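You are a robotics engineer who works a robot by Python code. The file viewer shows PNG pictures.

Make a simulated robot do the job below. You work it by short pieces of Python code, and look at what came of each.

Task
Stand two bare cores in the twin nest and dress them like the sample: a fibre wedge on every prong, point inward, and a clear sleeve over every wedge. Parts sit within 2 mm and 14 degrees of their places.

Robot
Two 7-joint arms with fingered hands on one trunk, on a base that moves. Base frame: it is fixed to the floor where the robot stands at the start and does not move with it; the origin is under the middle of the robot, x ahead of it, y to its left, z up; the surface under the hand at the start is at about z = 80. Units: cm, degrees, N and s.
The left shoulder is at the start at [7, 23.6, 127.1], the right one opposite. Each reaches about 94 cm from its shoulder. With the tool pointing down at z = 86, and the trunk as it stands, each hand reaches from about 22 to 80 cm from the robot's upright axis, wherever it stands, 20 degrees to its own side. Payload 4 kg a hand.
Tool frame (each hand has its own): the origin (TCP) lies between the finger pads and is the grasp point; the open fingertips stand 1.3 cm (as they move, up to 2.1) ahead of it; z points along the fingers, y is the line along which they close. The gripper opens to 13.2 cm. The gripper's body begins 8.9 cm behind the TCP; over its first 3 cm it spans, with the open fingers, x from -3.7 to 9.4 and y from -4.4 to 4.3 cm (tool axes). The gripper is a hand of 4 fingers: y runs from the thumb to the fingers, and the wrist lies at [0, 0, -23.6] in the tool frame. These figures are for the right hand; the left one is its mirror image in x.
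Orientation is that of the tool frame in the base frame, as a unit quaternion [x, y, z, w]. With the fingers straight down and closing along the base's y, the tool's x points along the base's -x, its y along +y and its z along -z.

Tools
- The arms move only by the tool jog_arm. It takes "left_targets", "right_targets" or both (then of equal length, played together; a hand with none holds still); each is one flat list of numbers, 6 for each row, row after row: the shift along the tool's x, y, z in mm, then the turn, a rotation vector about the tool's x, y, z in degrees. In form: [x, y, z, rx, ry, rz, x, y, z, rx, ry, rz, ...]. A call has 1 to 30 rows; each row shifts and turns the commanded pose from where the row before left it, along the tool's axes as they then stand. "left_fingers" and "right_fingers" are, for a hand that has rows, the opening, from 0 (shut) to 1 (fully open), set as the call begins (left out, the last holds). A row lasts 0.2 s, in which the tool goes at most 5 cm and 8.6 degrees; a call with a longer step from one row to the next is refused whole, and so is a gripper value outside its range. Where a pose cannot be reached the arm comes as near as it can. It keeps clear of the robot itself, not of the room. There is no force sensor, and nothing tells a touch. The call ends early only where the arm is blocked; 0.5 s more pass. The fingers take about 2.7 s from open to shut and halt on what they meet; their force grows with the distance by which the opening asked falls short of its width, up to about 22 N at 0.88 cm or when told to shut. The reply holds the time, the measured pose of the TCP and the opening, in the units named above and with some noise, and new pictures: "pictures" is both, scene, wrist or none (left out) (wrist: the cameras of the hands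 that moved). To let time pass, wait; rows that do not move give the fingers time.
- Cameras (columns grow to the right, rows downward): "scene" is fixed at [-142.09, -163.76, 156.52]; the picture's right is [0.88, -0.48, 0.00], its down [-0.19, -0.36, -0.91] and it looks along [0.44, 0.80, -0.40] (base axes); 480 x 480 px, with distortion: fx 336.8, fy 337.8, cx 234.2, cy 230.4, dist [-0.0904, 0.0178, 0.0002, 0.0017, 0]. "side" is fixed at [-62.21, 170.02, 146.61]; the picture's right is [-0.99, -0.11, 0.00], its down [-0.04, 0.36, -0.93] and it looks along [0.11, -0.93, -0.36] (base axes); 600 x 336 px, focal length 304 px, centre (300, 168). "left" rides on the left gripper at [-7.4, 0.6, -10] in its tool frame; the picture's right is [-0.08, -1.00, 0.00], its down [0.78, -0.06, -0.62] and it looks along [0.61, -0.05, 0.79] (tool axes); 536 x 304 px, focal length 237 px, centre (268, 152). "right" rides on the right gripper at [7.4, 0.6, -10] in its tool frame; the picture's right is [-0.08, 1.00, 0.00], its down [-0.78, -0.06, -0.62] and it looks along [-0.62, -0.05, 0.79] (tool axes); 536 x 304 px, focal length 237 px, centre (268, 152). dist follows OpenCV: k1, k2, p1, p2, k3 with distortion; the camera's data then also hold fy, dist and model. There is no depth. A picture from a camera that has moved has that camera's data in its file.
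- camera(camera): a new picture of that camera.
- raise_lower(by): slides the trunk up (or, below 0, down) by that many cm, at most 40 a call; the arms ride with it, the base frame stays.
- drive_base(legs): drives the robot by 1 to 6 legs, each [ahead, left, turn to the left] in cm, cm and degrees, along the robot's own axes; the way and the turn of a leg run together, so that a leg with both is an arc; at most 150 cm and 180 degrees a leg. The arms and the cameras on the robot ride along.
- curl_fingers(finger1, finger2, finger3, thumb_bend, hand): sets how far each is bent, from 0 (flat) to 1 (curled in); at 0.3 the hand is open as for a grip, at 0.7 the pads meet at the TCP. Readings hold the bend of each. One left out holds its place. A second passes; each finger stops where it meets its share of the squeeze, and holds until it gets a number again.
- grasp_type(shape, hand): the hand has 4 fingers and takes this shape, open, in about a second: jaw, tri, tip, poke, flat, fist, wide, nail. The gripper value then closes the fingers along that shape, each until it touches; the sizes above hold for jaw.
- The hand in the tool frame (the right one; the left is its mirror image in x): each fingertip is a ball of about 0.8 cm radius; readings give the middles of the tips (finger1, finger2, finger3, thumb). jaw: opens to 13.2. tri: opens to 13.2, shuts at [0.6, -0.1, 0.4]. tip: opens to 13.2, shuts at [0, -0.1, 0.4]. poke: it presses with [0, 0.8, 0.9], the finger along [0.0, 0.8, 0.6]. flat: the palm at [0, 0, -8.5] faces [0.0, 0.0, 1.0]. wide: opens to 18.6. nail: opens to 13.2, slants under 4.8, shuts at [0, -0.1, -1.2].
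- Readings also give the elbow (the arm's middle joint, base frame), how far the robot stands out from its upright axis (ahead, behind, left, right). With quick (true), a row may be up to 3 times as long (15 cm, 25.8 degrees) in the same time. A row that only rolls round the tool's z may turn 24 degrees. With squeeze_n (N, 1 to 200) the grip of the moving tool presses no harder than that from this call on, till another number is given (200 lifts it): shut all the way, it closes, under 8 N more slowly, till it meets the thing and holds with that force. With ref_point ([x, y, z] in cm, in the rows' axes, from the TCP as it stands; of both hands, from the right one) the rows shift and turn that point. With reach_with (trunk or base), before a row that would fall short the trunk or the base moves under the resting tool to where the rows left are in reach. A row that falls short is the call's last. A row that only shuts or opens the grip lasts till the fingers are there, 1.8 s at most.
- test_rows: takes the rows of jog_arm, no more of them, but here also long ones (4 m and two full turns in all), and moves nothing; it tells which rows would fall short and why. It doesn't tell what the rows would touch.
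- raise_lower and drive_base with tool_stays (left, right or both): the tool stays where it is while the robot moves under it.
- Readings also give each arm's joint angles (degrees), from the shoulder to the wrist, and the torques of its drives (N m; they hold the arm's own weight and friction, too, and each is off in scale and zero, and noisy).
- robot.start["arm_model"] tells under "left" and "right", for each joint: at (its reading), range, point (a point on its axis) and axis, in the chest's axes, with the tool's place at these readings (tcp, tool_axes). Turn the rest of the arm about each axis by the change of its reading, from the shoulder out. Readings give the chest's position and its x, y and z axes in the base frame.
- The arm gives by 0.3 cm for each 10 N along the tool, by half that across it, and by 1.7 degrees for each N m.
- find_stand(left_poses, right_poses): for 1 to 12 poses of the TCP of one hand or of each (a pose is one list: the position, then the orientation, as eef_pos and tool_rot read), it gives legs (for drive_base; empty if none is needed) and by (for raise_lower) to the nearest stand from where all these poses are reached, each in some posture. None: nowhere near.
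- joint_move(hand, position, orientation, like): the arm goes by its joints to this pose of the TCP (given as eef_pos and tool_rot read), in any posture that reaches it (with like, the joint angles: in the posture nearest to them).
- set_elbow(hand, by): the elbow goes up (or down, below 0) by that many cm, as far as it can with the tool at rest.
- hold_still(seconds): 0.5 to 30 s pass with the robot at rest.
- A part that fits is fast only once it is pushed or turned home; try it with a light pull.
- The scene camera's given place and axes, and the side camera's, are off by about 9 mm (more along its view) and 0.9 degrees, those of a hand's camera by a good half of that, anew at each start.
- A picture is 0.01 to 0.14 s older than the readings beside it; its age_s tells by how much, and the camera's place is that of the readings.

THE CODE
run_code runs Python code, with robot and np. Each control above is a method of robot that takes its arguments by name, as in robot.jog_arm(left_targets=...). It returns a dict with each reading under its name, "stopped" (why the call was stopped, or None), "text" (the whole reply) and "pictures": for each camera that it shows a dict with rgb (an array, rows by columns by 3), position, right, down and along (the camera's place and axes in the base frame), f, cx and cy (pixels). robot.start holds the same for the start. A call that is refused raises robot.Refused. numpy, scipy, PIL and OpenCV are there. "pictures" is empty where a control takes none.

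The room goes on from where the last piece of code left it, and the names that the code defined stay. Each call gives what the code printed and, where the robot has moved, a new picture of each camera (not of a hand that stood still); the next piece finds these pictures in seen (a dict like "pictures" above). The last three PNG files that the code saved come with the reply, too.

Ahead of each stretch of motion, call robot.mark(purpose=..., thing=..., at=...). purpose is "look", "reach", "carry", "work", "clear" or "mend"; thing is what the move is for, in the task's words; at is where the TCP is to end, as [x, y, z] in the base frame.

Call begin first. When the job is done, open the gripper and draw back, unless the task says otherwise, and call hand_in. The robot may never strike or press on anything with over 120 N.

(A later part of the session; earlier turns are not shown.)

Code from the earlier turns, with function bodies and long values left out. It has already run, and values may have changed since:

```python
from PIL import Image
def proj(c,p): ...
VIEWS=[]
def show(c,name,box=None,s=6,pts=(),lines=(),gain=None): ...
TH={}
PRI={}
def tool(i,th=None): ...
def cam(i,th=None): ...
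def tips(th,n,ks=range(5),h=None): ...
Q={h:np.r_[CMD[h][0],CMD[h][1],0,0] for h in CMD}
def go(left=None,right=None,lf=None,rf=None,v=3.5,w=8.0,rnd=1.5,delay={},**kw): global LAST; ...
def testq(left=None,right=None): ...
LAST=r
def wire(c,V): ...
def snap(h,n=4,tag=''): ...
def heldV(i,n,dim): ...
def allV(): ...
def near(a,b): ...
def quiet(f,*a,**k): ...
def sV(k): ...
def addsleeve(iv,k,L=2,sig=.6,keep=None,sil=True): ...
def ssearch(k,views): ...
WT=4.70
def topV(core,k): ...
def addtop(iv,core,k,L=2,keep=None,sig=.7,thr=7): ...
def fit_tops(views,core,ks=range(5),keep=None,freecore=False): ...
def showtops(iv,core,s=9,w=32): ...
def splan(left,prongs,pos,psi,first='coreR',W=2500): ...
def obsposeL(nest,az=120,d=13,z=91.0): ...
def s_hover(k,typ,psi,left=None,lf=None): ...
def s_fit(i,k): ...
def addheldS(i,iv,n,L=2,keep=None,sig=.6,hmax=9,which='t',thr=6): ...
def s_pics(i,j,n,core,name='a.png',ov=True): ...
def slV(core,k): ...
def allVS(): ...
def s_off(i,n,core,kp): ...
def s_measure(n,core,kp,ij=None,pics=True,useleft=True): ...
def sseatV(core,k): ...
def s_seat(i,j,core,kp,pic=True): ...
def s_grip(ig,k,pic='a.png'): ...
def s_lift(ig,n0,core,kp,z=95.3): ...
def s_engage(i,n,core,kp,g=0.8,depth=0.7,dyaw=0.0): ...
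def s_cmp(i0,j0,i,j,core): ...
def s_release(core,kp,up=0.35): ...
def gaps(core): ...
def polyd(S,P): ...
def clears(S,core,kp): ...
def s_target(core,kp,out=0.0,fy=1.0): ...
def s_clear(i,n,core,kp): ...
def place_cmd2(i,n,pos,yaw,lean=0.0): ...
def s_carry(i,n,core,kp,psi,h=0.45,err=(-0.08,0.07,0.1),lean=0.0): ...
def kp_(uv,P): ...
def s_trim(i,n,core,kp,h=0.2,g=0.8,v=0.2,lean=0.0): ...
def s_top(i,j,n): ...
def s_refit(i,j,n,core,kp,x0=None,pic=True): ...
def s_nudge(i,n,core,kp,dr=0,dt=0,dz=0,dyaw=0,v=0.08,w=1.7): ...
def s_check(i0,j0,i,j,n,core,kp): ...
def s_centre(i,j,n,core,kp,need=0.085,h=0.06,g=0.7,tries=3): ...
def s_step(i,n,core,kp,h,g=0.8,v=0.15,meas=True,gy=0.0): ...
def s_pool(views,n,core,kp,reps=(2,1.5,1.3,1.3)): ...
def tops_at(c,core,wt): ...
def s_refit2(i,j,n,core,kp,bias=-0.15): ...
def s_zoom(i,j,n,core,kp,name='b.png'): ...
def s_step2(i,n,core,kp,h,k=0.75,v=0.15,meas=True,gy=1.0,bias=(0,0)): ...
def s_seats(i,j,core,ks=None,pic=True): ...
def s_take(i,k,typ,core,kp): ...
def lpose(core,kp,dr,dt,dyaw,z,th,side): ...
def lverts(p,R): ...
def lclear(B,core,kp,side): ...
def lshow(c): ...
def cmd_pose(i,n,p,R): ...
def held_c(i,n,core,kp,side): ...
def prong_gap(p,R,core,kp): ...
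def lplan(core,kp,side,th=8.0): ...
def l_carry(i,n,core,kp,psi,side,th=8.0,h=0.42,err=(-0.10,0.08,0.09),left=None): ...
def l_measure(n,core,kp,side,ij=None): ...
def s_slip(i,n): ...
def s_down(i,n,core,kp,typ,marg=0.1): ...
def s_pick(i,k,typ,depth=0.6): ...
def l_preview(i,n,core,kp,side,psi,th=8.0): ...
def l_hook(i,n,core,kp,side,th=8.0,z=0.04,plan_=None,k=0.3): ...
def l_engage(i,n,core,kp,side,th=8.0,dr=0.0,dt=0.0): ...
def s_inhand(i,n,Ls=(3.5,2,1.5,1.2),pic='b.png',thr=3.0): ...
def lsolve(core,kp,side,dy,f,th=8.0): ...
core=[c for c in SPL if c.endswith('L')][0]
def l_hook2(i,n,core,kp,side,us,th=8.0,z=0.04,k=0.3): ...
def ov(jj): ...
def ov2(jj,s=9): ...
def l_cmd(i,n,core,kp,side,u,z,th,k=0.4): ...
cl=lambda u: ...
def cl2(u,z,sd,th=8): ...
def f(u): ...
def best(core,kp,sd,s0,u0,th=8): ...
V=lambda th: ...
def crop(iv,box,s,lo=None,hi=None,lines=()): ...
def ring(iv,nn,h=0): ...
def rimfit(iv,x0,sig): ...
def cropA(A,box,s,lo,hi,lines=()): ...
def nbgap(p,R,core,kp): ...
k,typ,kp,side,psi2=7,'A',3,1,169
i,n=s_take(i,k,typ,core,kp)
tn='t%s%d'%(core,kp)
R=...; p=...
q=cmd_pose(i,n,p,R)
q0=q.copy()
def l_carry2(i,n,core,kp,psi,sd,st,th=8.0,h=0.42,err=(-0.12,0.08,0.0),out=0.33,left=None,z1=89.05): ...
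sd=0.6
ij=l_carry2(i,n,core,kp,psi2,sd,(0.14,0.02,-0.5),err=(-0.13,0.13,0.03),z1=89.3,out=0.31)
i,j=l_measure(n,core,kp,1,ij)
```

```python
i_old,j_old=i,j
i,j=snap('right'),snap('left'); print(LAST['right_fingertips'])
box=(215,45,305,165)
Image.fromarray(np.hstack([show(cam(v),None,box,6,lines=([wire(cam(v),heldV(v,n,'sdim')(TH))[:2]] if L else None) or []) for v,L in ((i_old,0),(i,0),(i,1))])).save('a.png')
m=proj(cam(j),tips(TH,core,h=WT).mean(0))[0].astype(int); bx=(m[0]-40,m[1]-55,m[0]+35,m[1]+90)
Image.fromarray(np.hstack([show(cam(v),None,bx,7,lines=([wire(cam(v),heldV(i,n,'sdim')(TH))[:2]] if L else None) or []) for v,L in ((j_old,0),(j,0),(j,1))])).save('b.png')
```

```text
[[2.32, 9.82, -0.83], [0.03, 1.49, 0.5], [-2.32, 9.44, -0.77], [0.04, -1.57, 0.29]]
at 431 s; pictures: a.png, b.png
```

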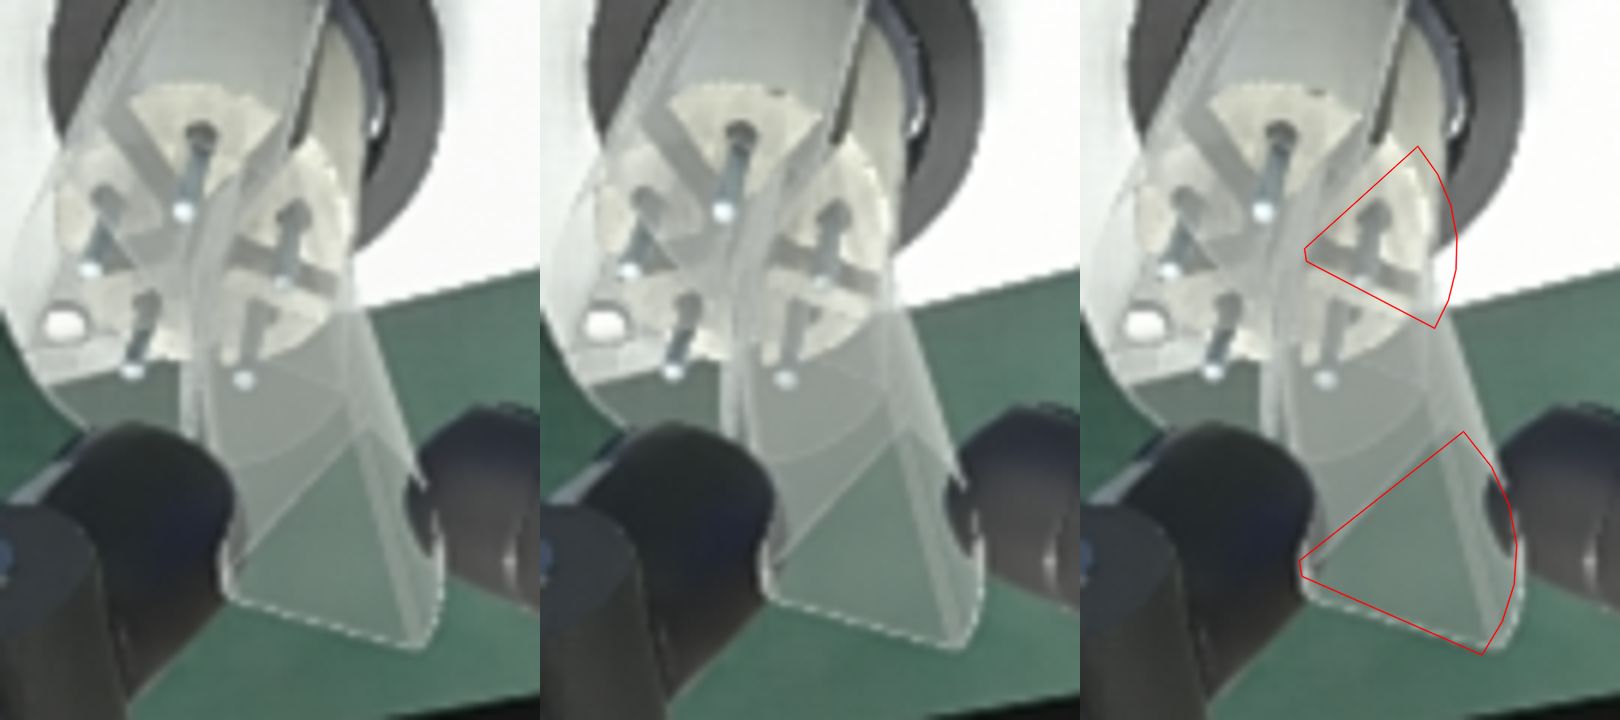

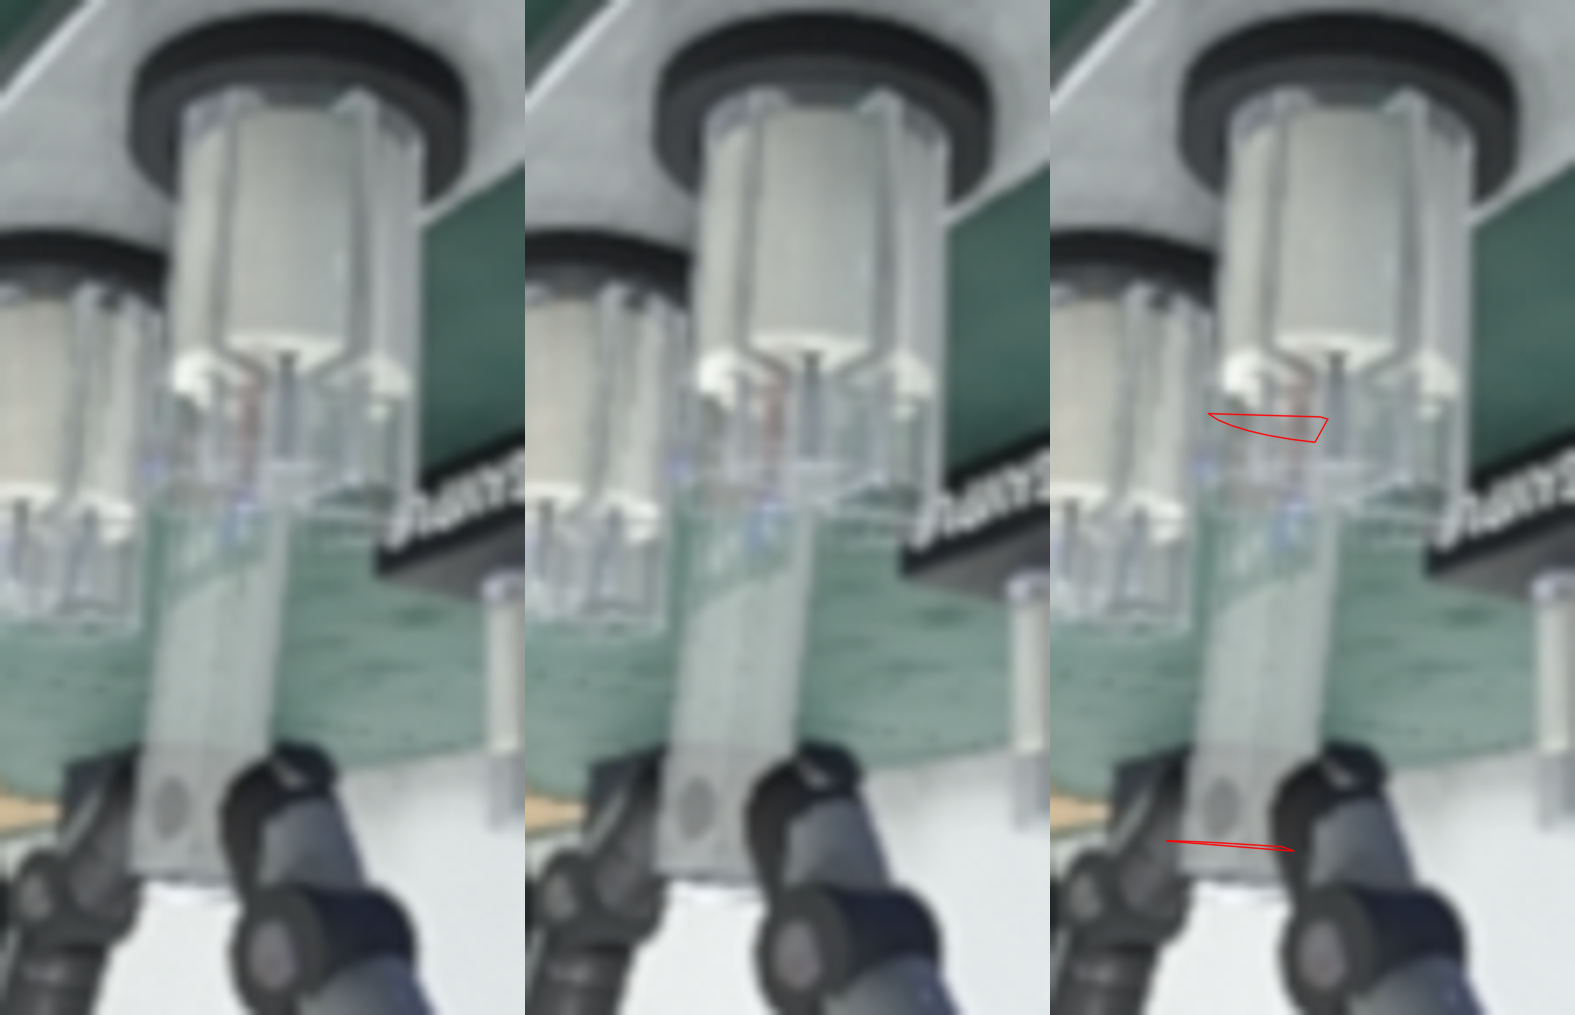

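```python
n_old=n; core_old=TH[core].copy()
for x0 in ([0.1,-0.55,-6.05,100,-6,0.3],[0.1,-0.55,-6.05,83,-6,0.3]):
    rimfit(i,np.array(x0,float),[1,1,.05,10,6,6])
x0=rimfit(i,np.array([0.1,-0.55,-6.05,100,-6,0.3]),[1,1,.05,10,3,3])
n=s_refit(i,j,n_old,core,kp,x0=x0)
```

```text
325 [-0.107, -1.114, -6.055, 104.354, -11.001, 0.649] +- [0.18, 0.17, 0.05, 0.76, 1.54, 1.37] top [-0.033, 0.14, 0.393] [38.    0.46]
325 [0.08, 0.164, -6.056, 80.349, 0.201, -0.19] +- [0.33, 0.17, 0.05, 1.39, 1.5, 2.66] top [0.058, 0.141, 0.514] [27.    0.24]
325 [-0.267, -0.888, -6.063, 106.6, -8.849, 2.177] +- [0.15, 0.17, 0.05, 0.82, 1.45, 1.2] top [-0.018, 0.122, 0.424] [35.    0.49]
h47_ [-0.11 -0.58 -6.01 97.85 -6.5  -0.92] was [ 0.07 -0.12 -6.53 91.05 -2.3   0.3 ] +- [0.03 0.02 0.02 0.39 0.17 0.31] [(325, 'h47_r', [68.0, 0.24]), (325, 'h47_e', [70.0, 0.3]), (326, 'h47_e', [69.0, 0.38])]
(array([0.06, 0.25, 0.9 ]), np.float64(-1.361068911793268), array([11.74,  3.02]))
at 431 s; pictures: b.png
```

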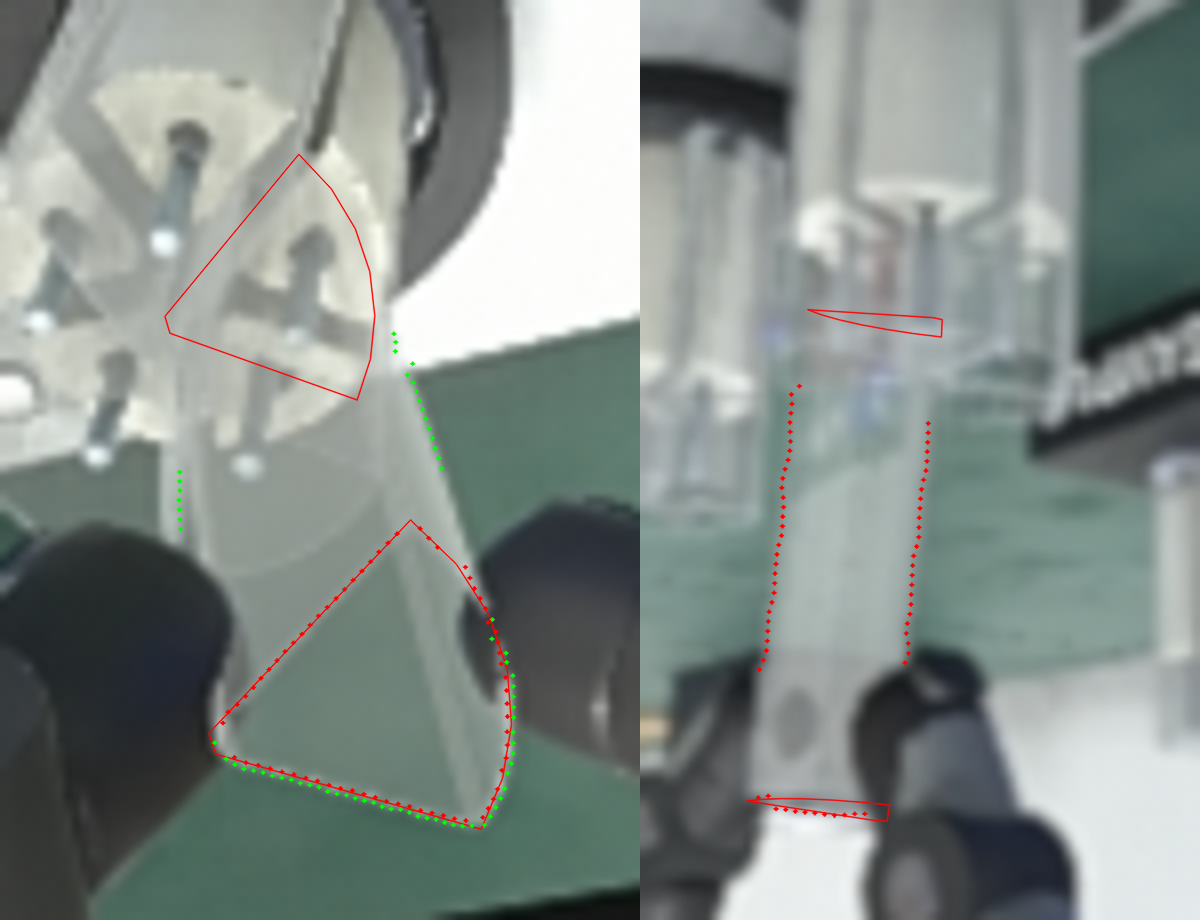

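```python
PRI[n]=(TH[n].copy(),np.array([.03,.03,.01,1,.4,.4]))
TH[core][3]=51.0
for t_ in range(5): TH['t%s%d'%(core,t_)]=np.array([0.05,0.02,0.])
for rep in range(3): quiet(s_measure,n,core,kp,(i,j),False); print(np.round(TH[core],3))
i,j=l_measure(n,core,kp,1,(i,j)); print(gaps(core)); print([np.round(TH['t%s%d'%(core,k)],2).tolist() for k in range(5)]); u=best(core,kp,sd,1,(0,0,0))
m2=proj(cam(i),tips(TH,core,h=WT).mean(0))[0].astype(int); m=proj(cam(j),tips(TH,core,h=WT).mean(0))[0].astype(int)
Image.fromarray(np.hstack([show(cam(i),None,(m2[0]-35,m2[1]-50,m2[0]+40,m2[1]+45),10,lines=[[wire(cam(i),topV(core,k)(TH))[1] for k in range(5)]],pts=[proj(cam(i),tips(TH,core))]),show(cam(j),None,(m[0]-35,m[1]-60,m[0]+35,m[1]+35),10,lines=[[wire(cam(j),topV(core,k)(TH))[1] for k in range(5)]],pts=[proj(cam(j),tips(TH,core))])])).save('a.png')
```

```text
off [0.073, 0.251, 0.907] rt [-0.253, 0.065] yaw -2.4 tilt [11.8, 3.0] | hand [-0.11, -0.58, -6.01, 97.86, -6.49, -0.93] core [51.035, -6.147, 81.559, 52.332] top [0.06, 0.04, 0.43]
[51.03 -6.15 81.56 52.33]
off [0.067, 0.253, 0.905] rt [-0.254, 0.061] yaw -2.5 tilt [11.7, 3.1] | hand [-0.11, -0.58, -6.01, 97.86, -6.48, -0.95] core [51.031, -6.141, 81.558, 52.716] top [0.06, 0.04, 0.16]
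[51.03 -6.14 81.56 52.72]
off [0.066, 0.253, 0.906] rt [-0.254, 0.061] yaw -2.5 tilt [11.7, 3.1] | hand [-0.1, -0.58, -6.01, 97.85, -6.48, -0.96] core [51.03, -6.138, 81.557, 52.883] top [0.06, 0.04, -0.03]
[51.03 -6.14 81.56 52.88]
off [0.067, 0.253, 0.907] rt [-0.254, 0.063] yaw -2.5 tilt [11.7, 3.1] | hand [-0.11, -0.58, -6.01, 97.85, -6.48, -0.96] core [51.03, -6.137, 81.556, 53.054] top [0.06, 0.04, -0.21]
off [0.067, 0.252, 0.908] rt [-0.253, 0.064] yaw -2.5 tilt [11.7, 3.1] | hand [-0.11, -0.58, -6.01, 97.85, -6.48, -0.96] core [51.031, -6.136, 81.555, 53.228] top [0.06, 0.03, -0.38]
pose r,t [-0.24  0.1 ] z 0.91 err [-0.11  0.15 -0.02] rim [67.    0.24]
{'low': [0.35, 0.3], 'arc': [-0.05, -0.09, -0.12, -0.13, -0.15, -0.15, -0.14], 'third': [0.21, 0.29], 'nlow': None, 'nthird': None, 'zlow': 0.74, 'zthird': 0.89}
[[0.19, 0.15], [0.36, 0.38], [0.33, 0.37], [0.37, 0.43], [0.46, 0.38]]
[[-0.02, 0.14, 0.62], [0.12, -0.04, 2.11], [0.04, -0.01, 1.12], [0.06, 0.03, -0.38], [0.16, 0.05, -2.68]]
[ 0.01  0.04 -0.7 ]
{'low': [0.15, 0.14], 'arc': [0.13, 0.13, 0.13, 0.13, 0.13, 0.13, 0.13], 'third': [0.13, 0.14], 'nlow': None, 'nthird': None, 'zlow': -0.14, 'zthird': 0.03}
at 431 s; pictures: b.png, a.png
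```

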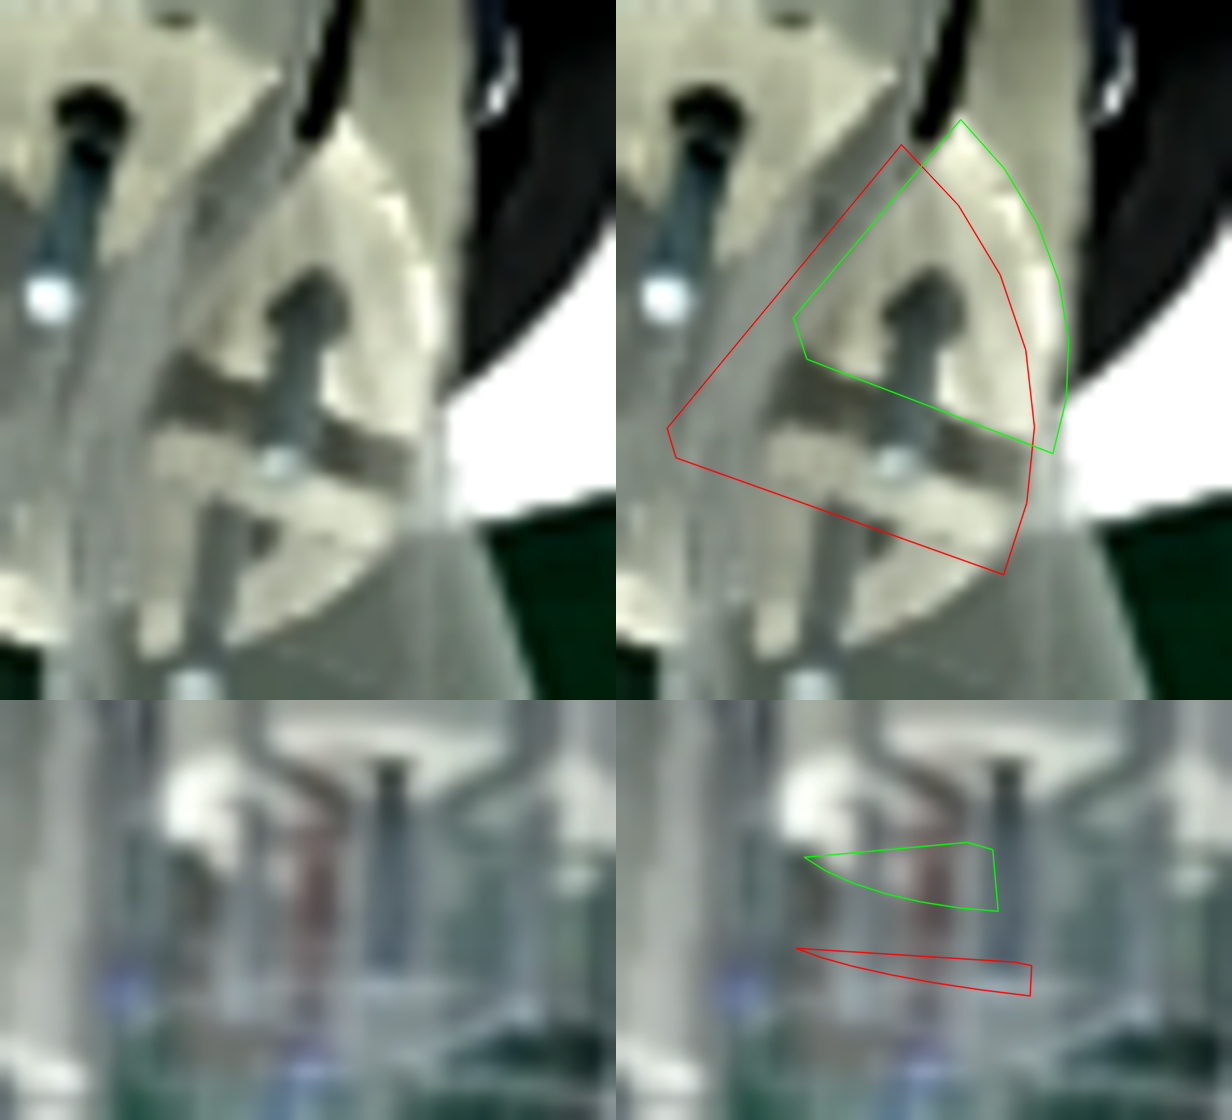

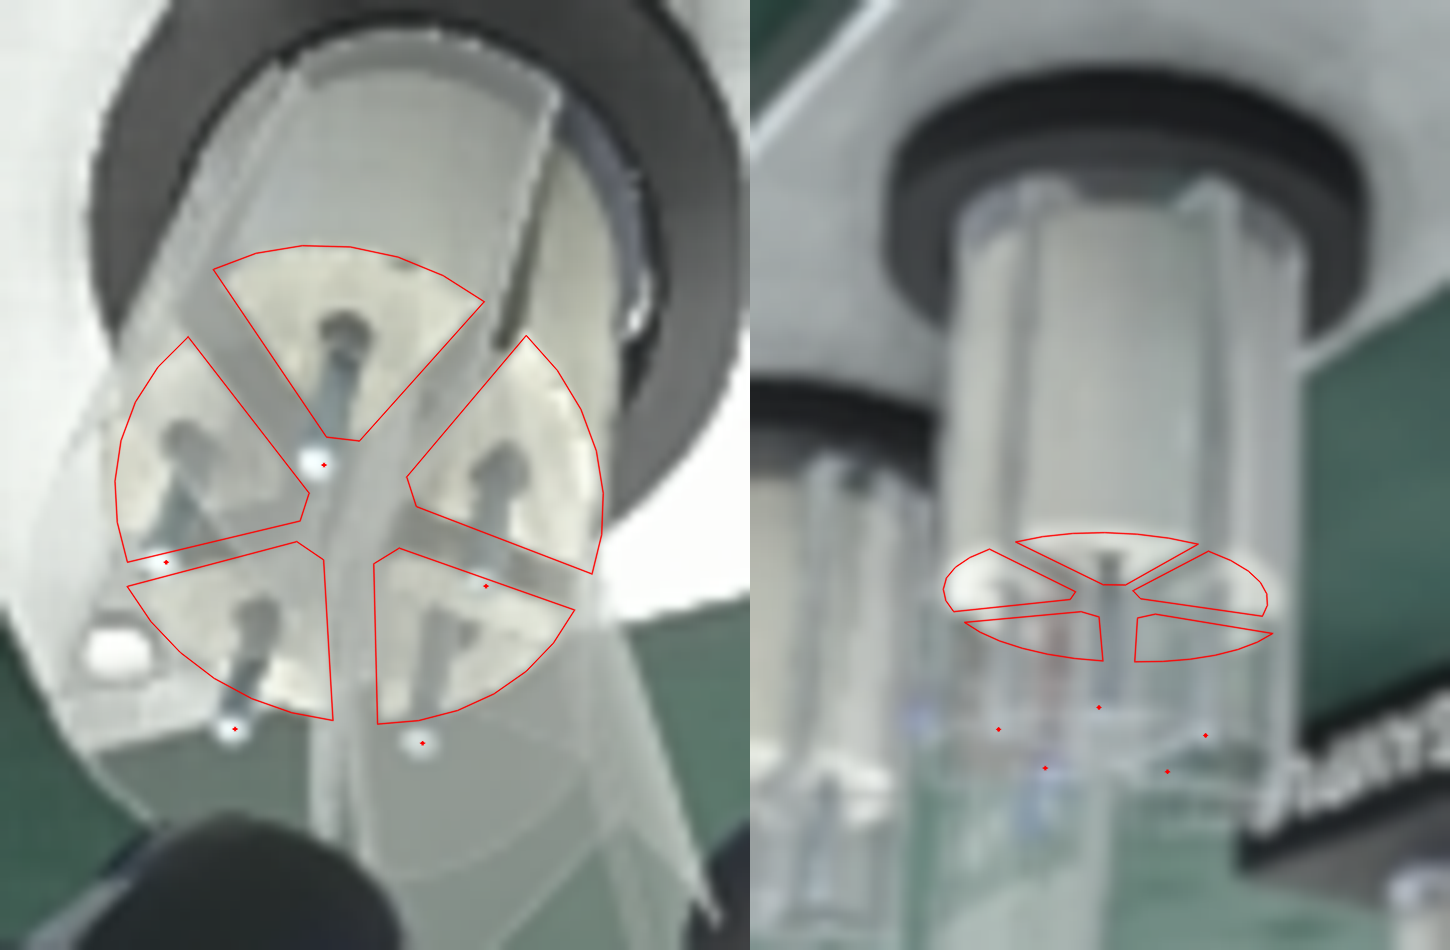

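```python
robot.mark(purpose='mend',thing='clear sleeve',at=[51.1,-7.4,89.5])
sd=0.5
w=[(l_cmd(i,n,core,kp,0.4,(0.0,0.05,-2.0),0.92,10.5,0.2),0.15),(l_cmd(i,n,core,kp,sd,(0.03,0.04,-1.0),0.75,8,0.2),0.25),(l_cmd(i,n,core,kp,sd,(0.03,0.04,-0.7),0.33,8,0.2),0.22)]
for q_,_ in w: print(np.round(q_-Q['right'],2))
go(right=w,w=2,rnd=1)
i,j=snap('right'),snap('left'); print('slip',s_slip(i,n))
i,j=l_measure(n,core,kp,1,(i,j)); print(gaps(core))
box=(225,50,305,165)
Image.fromarray(np.hstack([show(cam(v),None,box,8,lines=([wire(cam(v),heldV(v,n,'sdim')(TH))[:2]] if L else None) or []) for v,L in ((i,0),(i,1))])).save('c.png')
```

```text
[-0.01 -0.04  0.04  0.86 -1.79  0.1 ]
[-0.04  0.2  -0.1   1.83 -4.26  0.86]
[-0.04  0.2  -0.52  2.13 -4.24  0.9 ]
right cmd [51.33 -8.09 92.61] 170.8 err [-0.2   0.12 -0.14] rot [ 0.13  0.21 -0.07] grip 1.43 j7 -84.1 t 432.6
rim residual 67 [0.31 0.44]
slip 0.3609961215543081
off [-0.024, 0.018, 0.378] rt [-0.018, -0.024] yaw -0.2 tilt [7.6, 3.2] | hand [-0.12, -0.58, -6.02, 97.74, -6.57, -0.77] core [51.021, -6.139, 81.552, 53.482] top [0.04, 0.04, -1.11]
off [-0.024, 0.015, 0.379] rt [-0.015, -0.024] yaw -0.0 tilt [7.6, 3.2] | hand [-0.12, -0.58, -6.02, 97.74, -6.57, -0.77] core [51.018, -6.143, 81.55, 53.819] top [0.03, 0.04, -1.59]
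pose r,t [-0.03  0.02] z 0.38 err [-0.15  0.16  0.03] rim [66.   0.3]
{'low': [0.13, 0.13], 'arc': [0.11, 0.11, 0.11, 0.12, 0.12, 0.13, 0.14], 'third': [0.16, 0.17], 'nlow': None, 'nthird': None, 'zlow': 0.25, 'zthird': 0.39}
[[0.12, 0.15], [0.4, 0.37], [0.32, 0.33], [0.31, 0.35], [0.44, 0.39]]
at 434 s; pictures: scene, right, side, a.png, b.png, c.png
```

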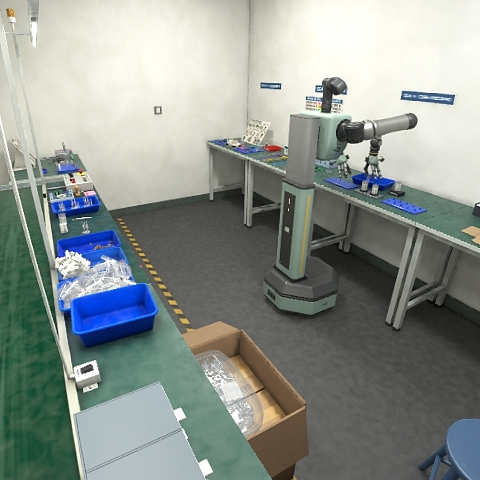

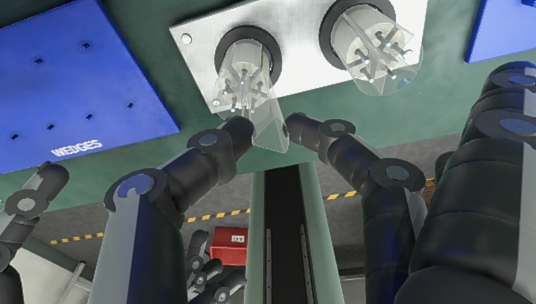

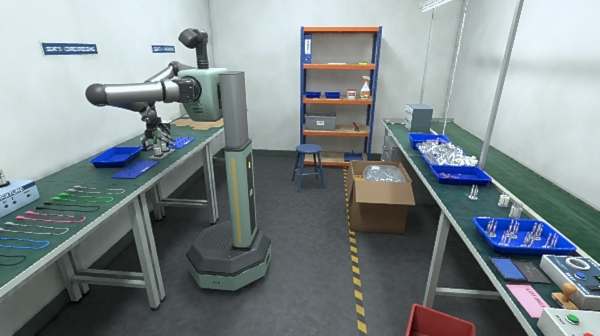

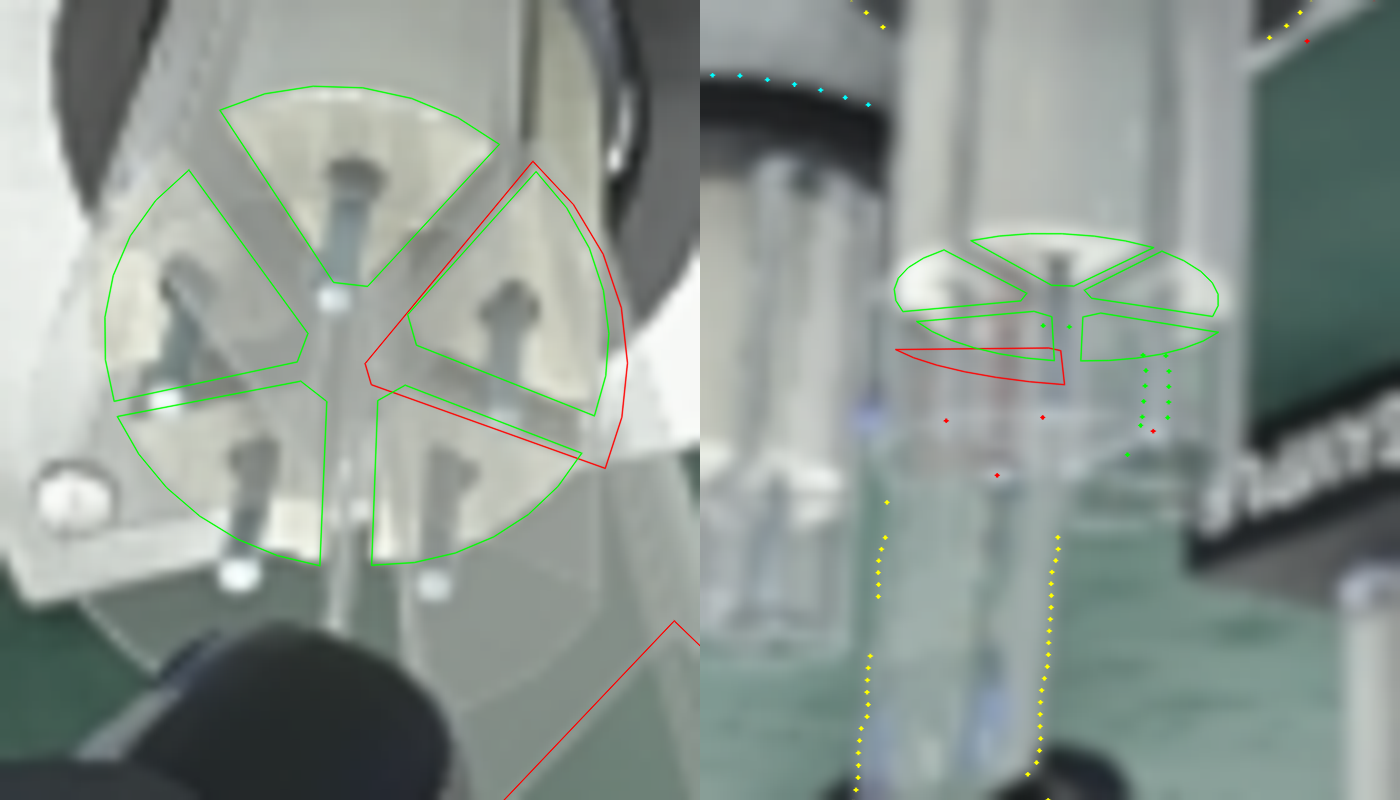

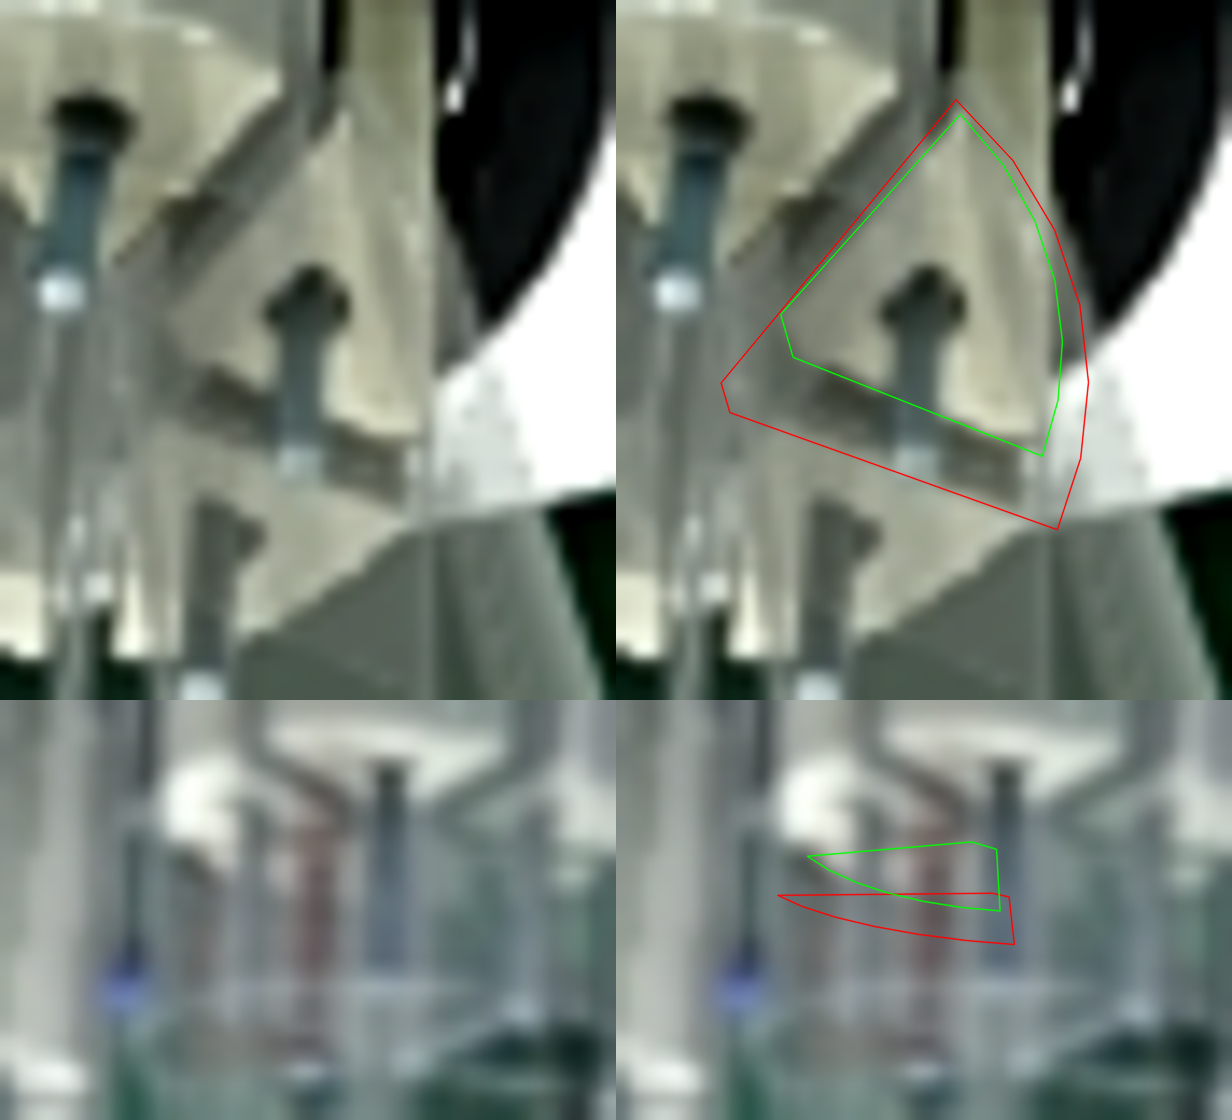

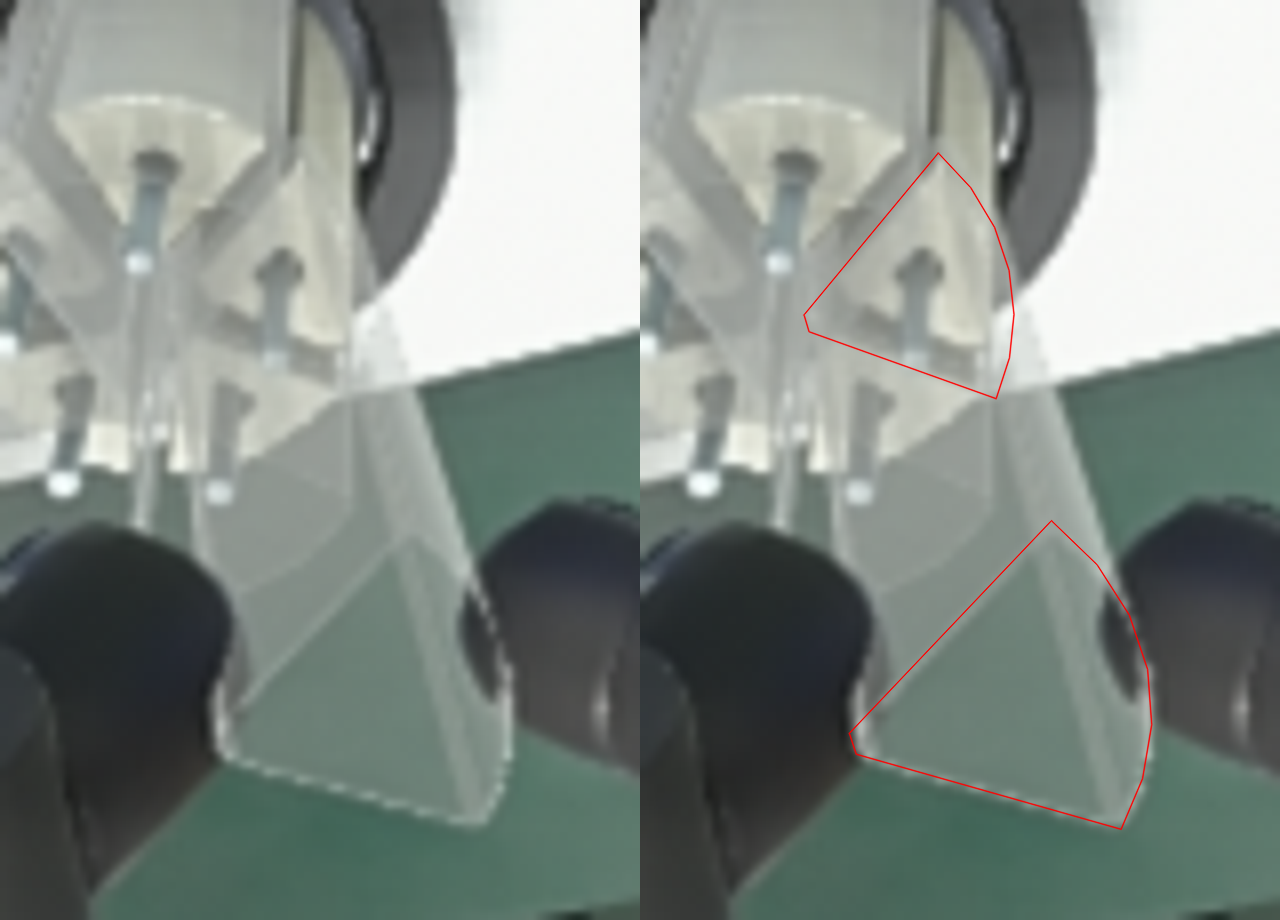

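```python
robot.mark(purpose='carry',thing='clear sleeve',at=[51.1,-7.4,89.5])
ij=s_nudge(i,n,core,kp,dr=0.015,dt=0.01,dz=-0.29,v=0.14); print('slip',s_slip(ij[0],n))
i,j=l_measure(n,core,kp,1,ij); print(gaps(core))
```

```text
right cmd [51.34 -8.1  92.32] 170.8 err [-0.15  0.1  -0.03] rot [ 0.12  0.1  -0.07] grip 1.43 j7 -84.2 t 435.3
rim residual 66 [0.23 0.32]
slip 0.25274955329715687
off [-0.027, 0.057, 0.084] rt [-0.057, -0.027] yaw -2.3 tilt [7.6, 3.0] | hand [-0.13, -0.59, -6.02, 97.7, -6.63, -0.66] core [51.02, -6.145, 81.548, 54.286] top [0.06, 0.08, 0.18]
off [-0.036, 0.066, 0.084] rt [-0.066, -0.036] yaw -2.1 tilt [7.6, 3.0] | hand [-0.13, -0.59, -6.02, 97.7, -6.63, -0.67] core [51.021, -6.145, 81.547, 54.294] top [0.07, 0.09, -0.06]
pose r,t [-0.05  0.05] z 0.08 err [-0.12  0.18  0.02] rim [67.    0.26]
{'low': [0.16, 0.12], 'arc': [0.08, 0.07, 0.07, 0.06, 0.06, 0.07, 0.08], 'third': [0.18, 0.24], 'nlow': None, 'nthird': None, 'zlow': -0.04, 'zthird': 0.09}
[[0.14, 0.15], [0.42, 0.43], [0.43, 0.38], [0.27, 0.38], [0.44, 0.36]]
at 438 s; pictures: scene, right, side, a.png, b.png
```

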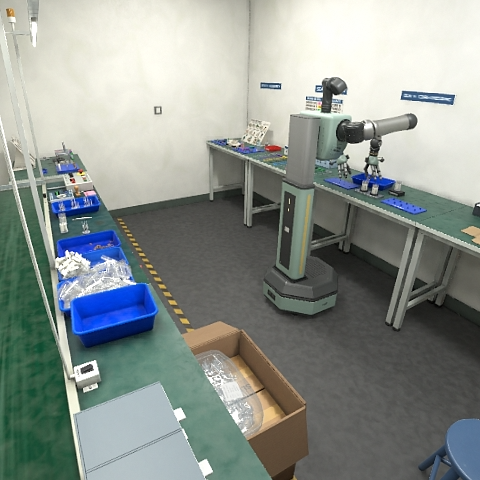

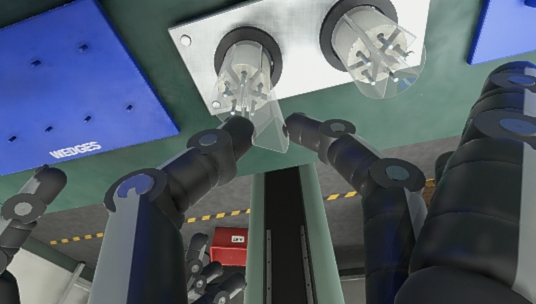

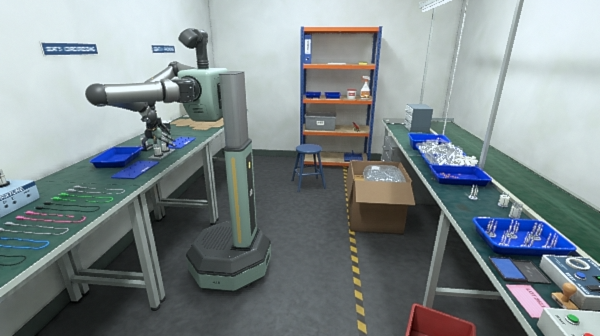

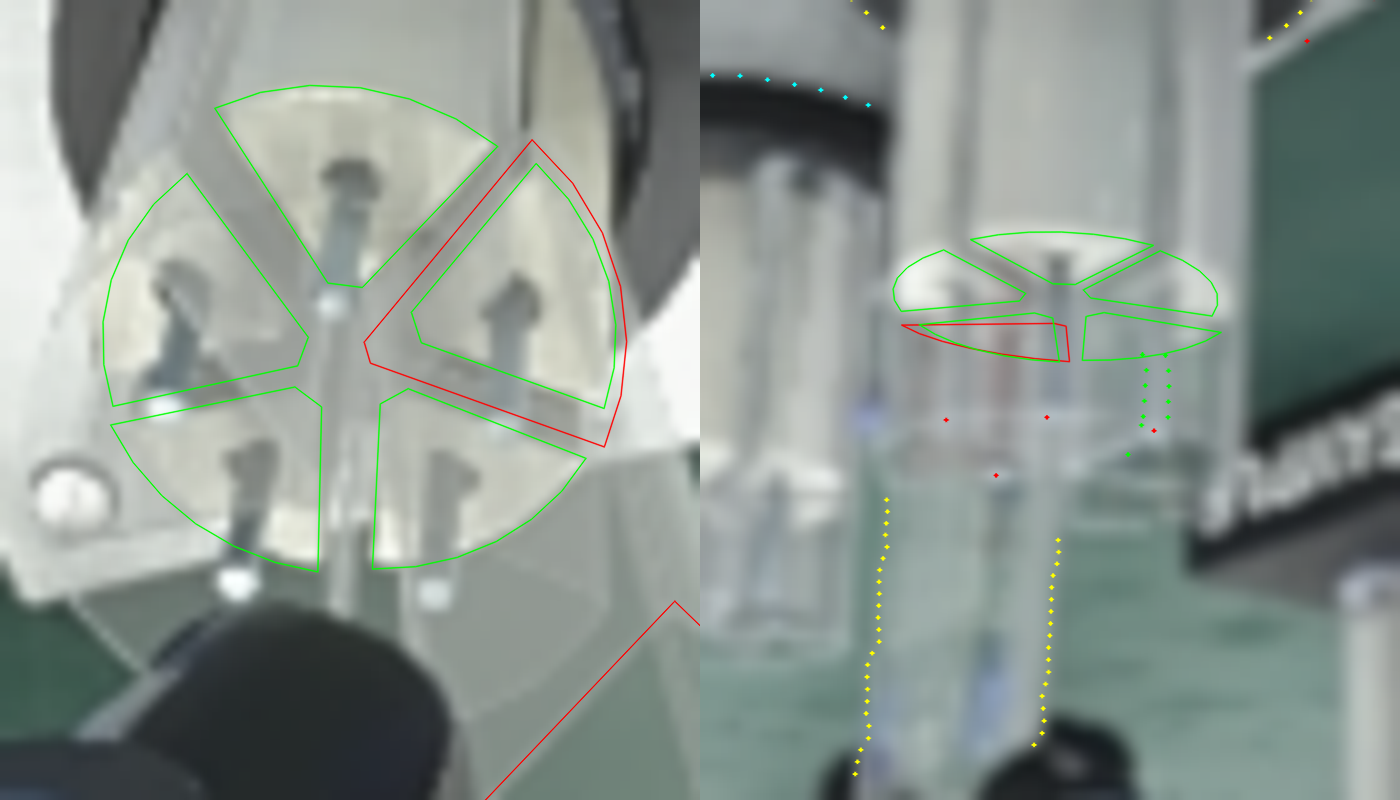

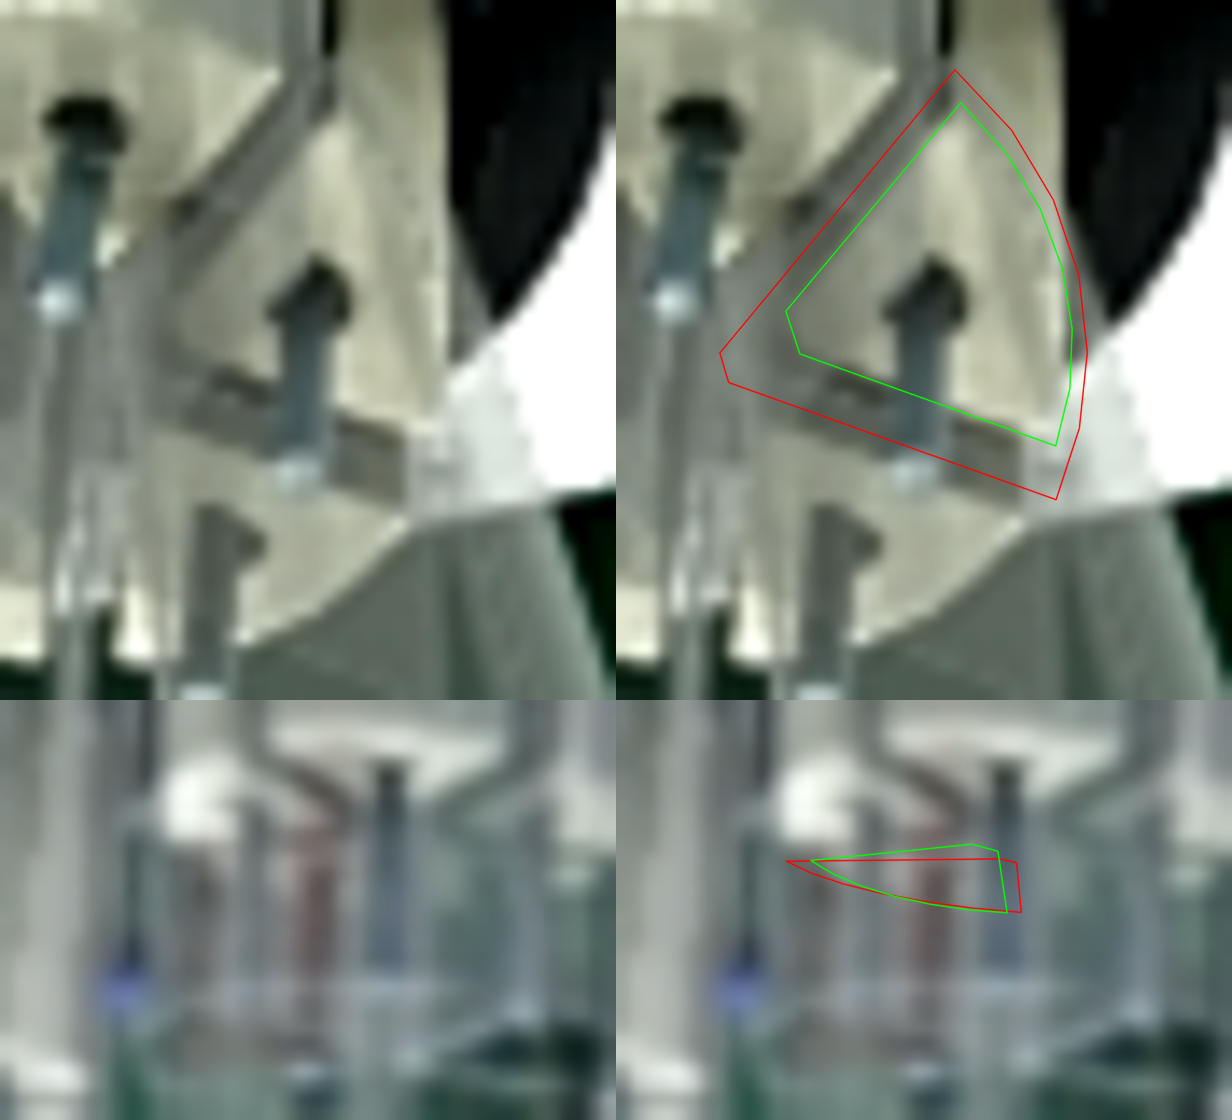

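```python
i,j,sl=l_engage(i,n,core,kp,sd,dr=0.015,dt=0.015); print(sl)
```

```text
right cmd [50.96 -7.33 91.27] 172.7 err [-0.12  0.18 -0.01] rot [0.04 0.31 0.07] grip 1.45 j7 -79.3 t 444.1
rim residual 67 [0.44 0.68]
0.5290216830586878
at 444 s; pictures: scene, right, side, c.png
```

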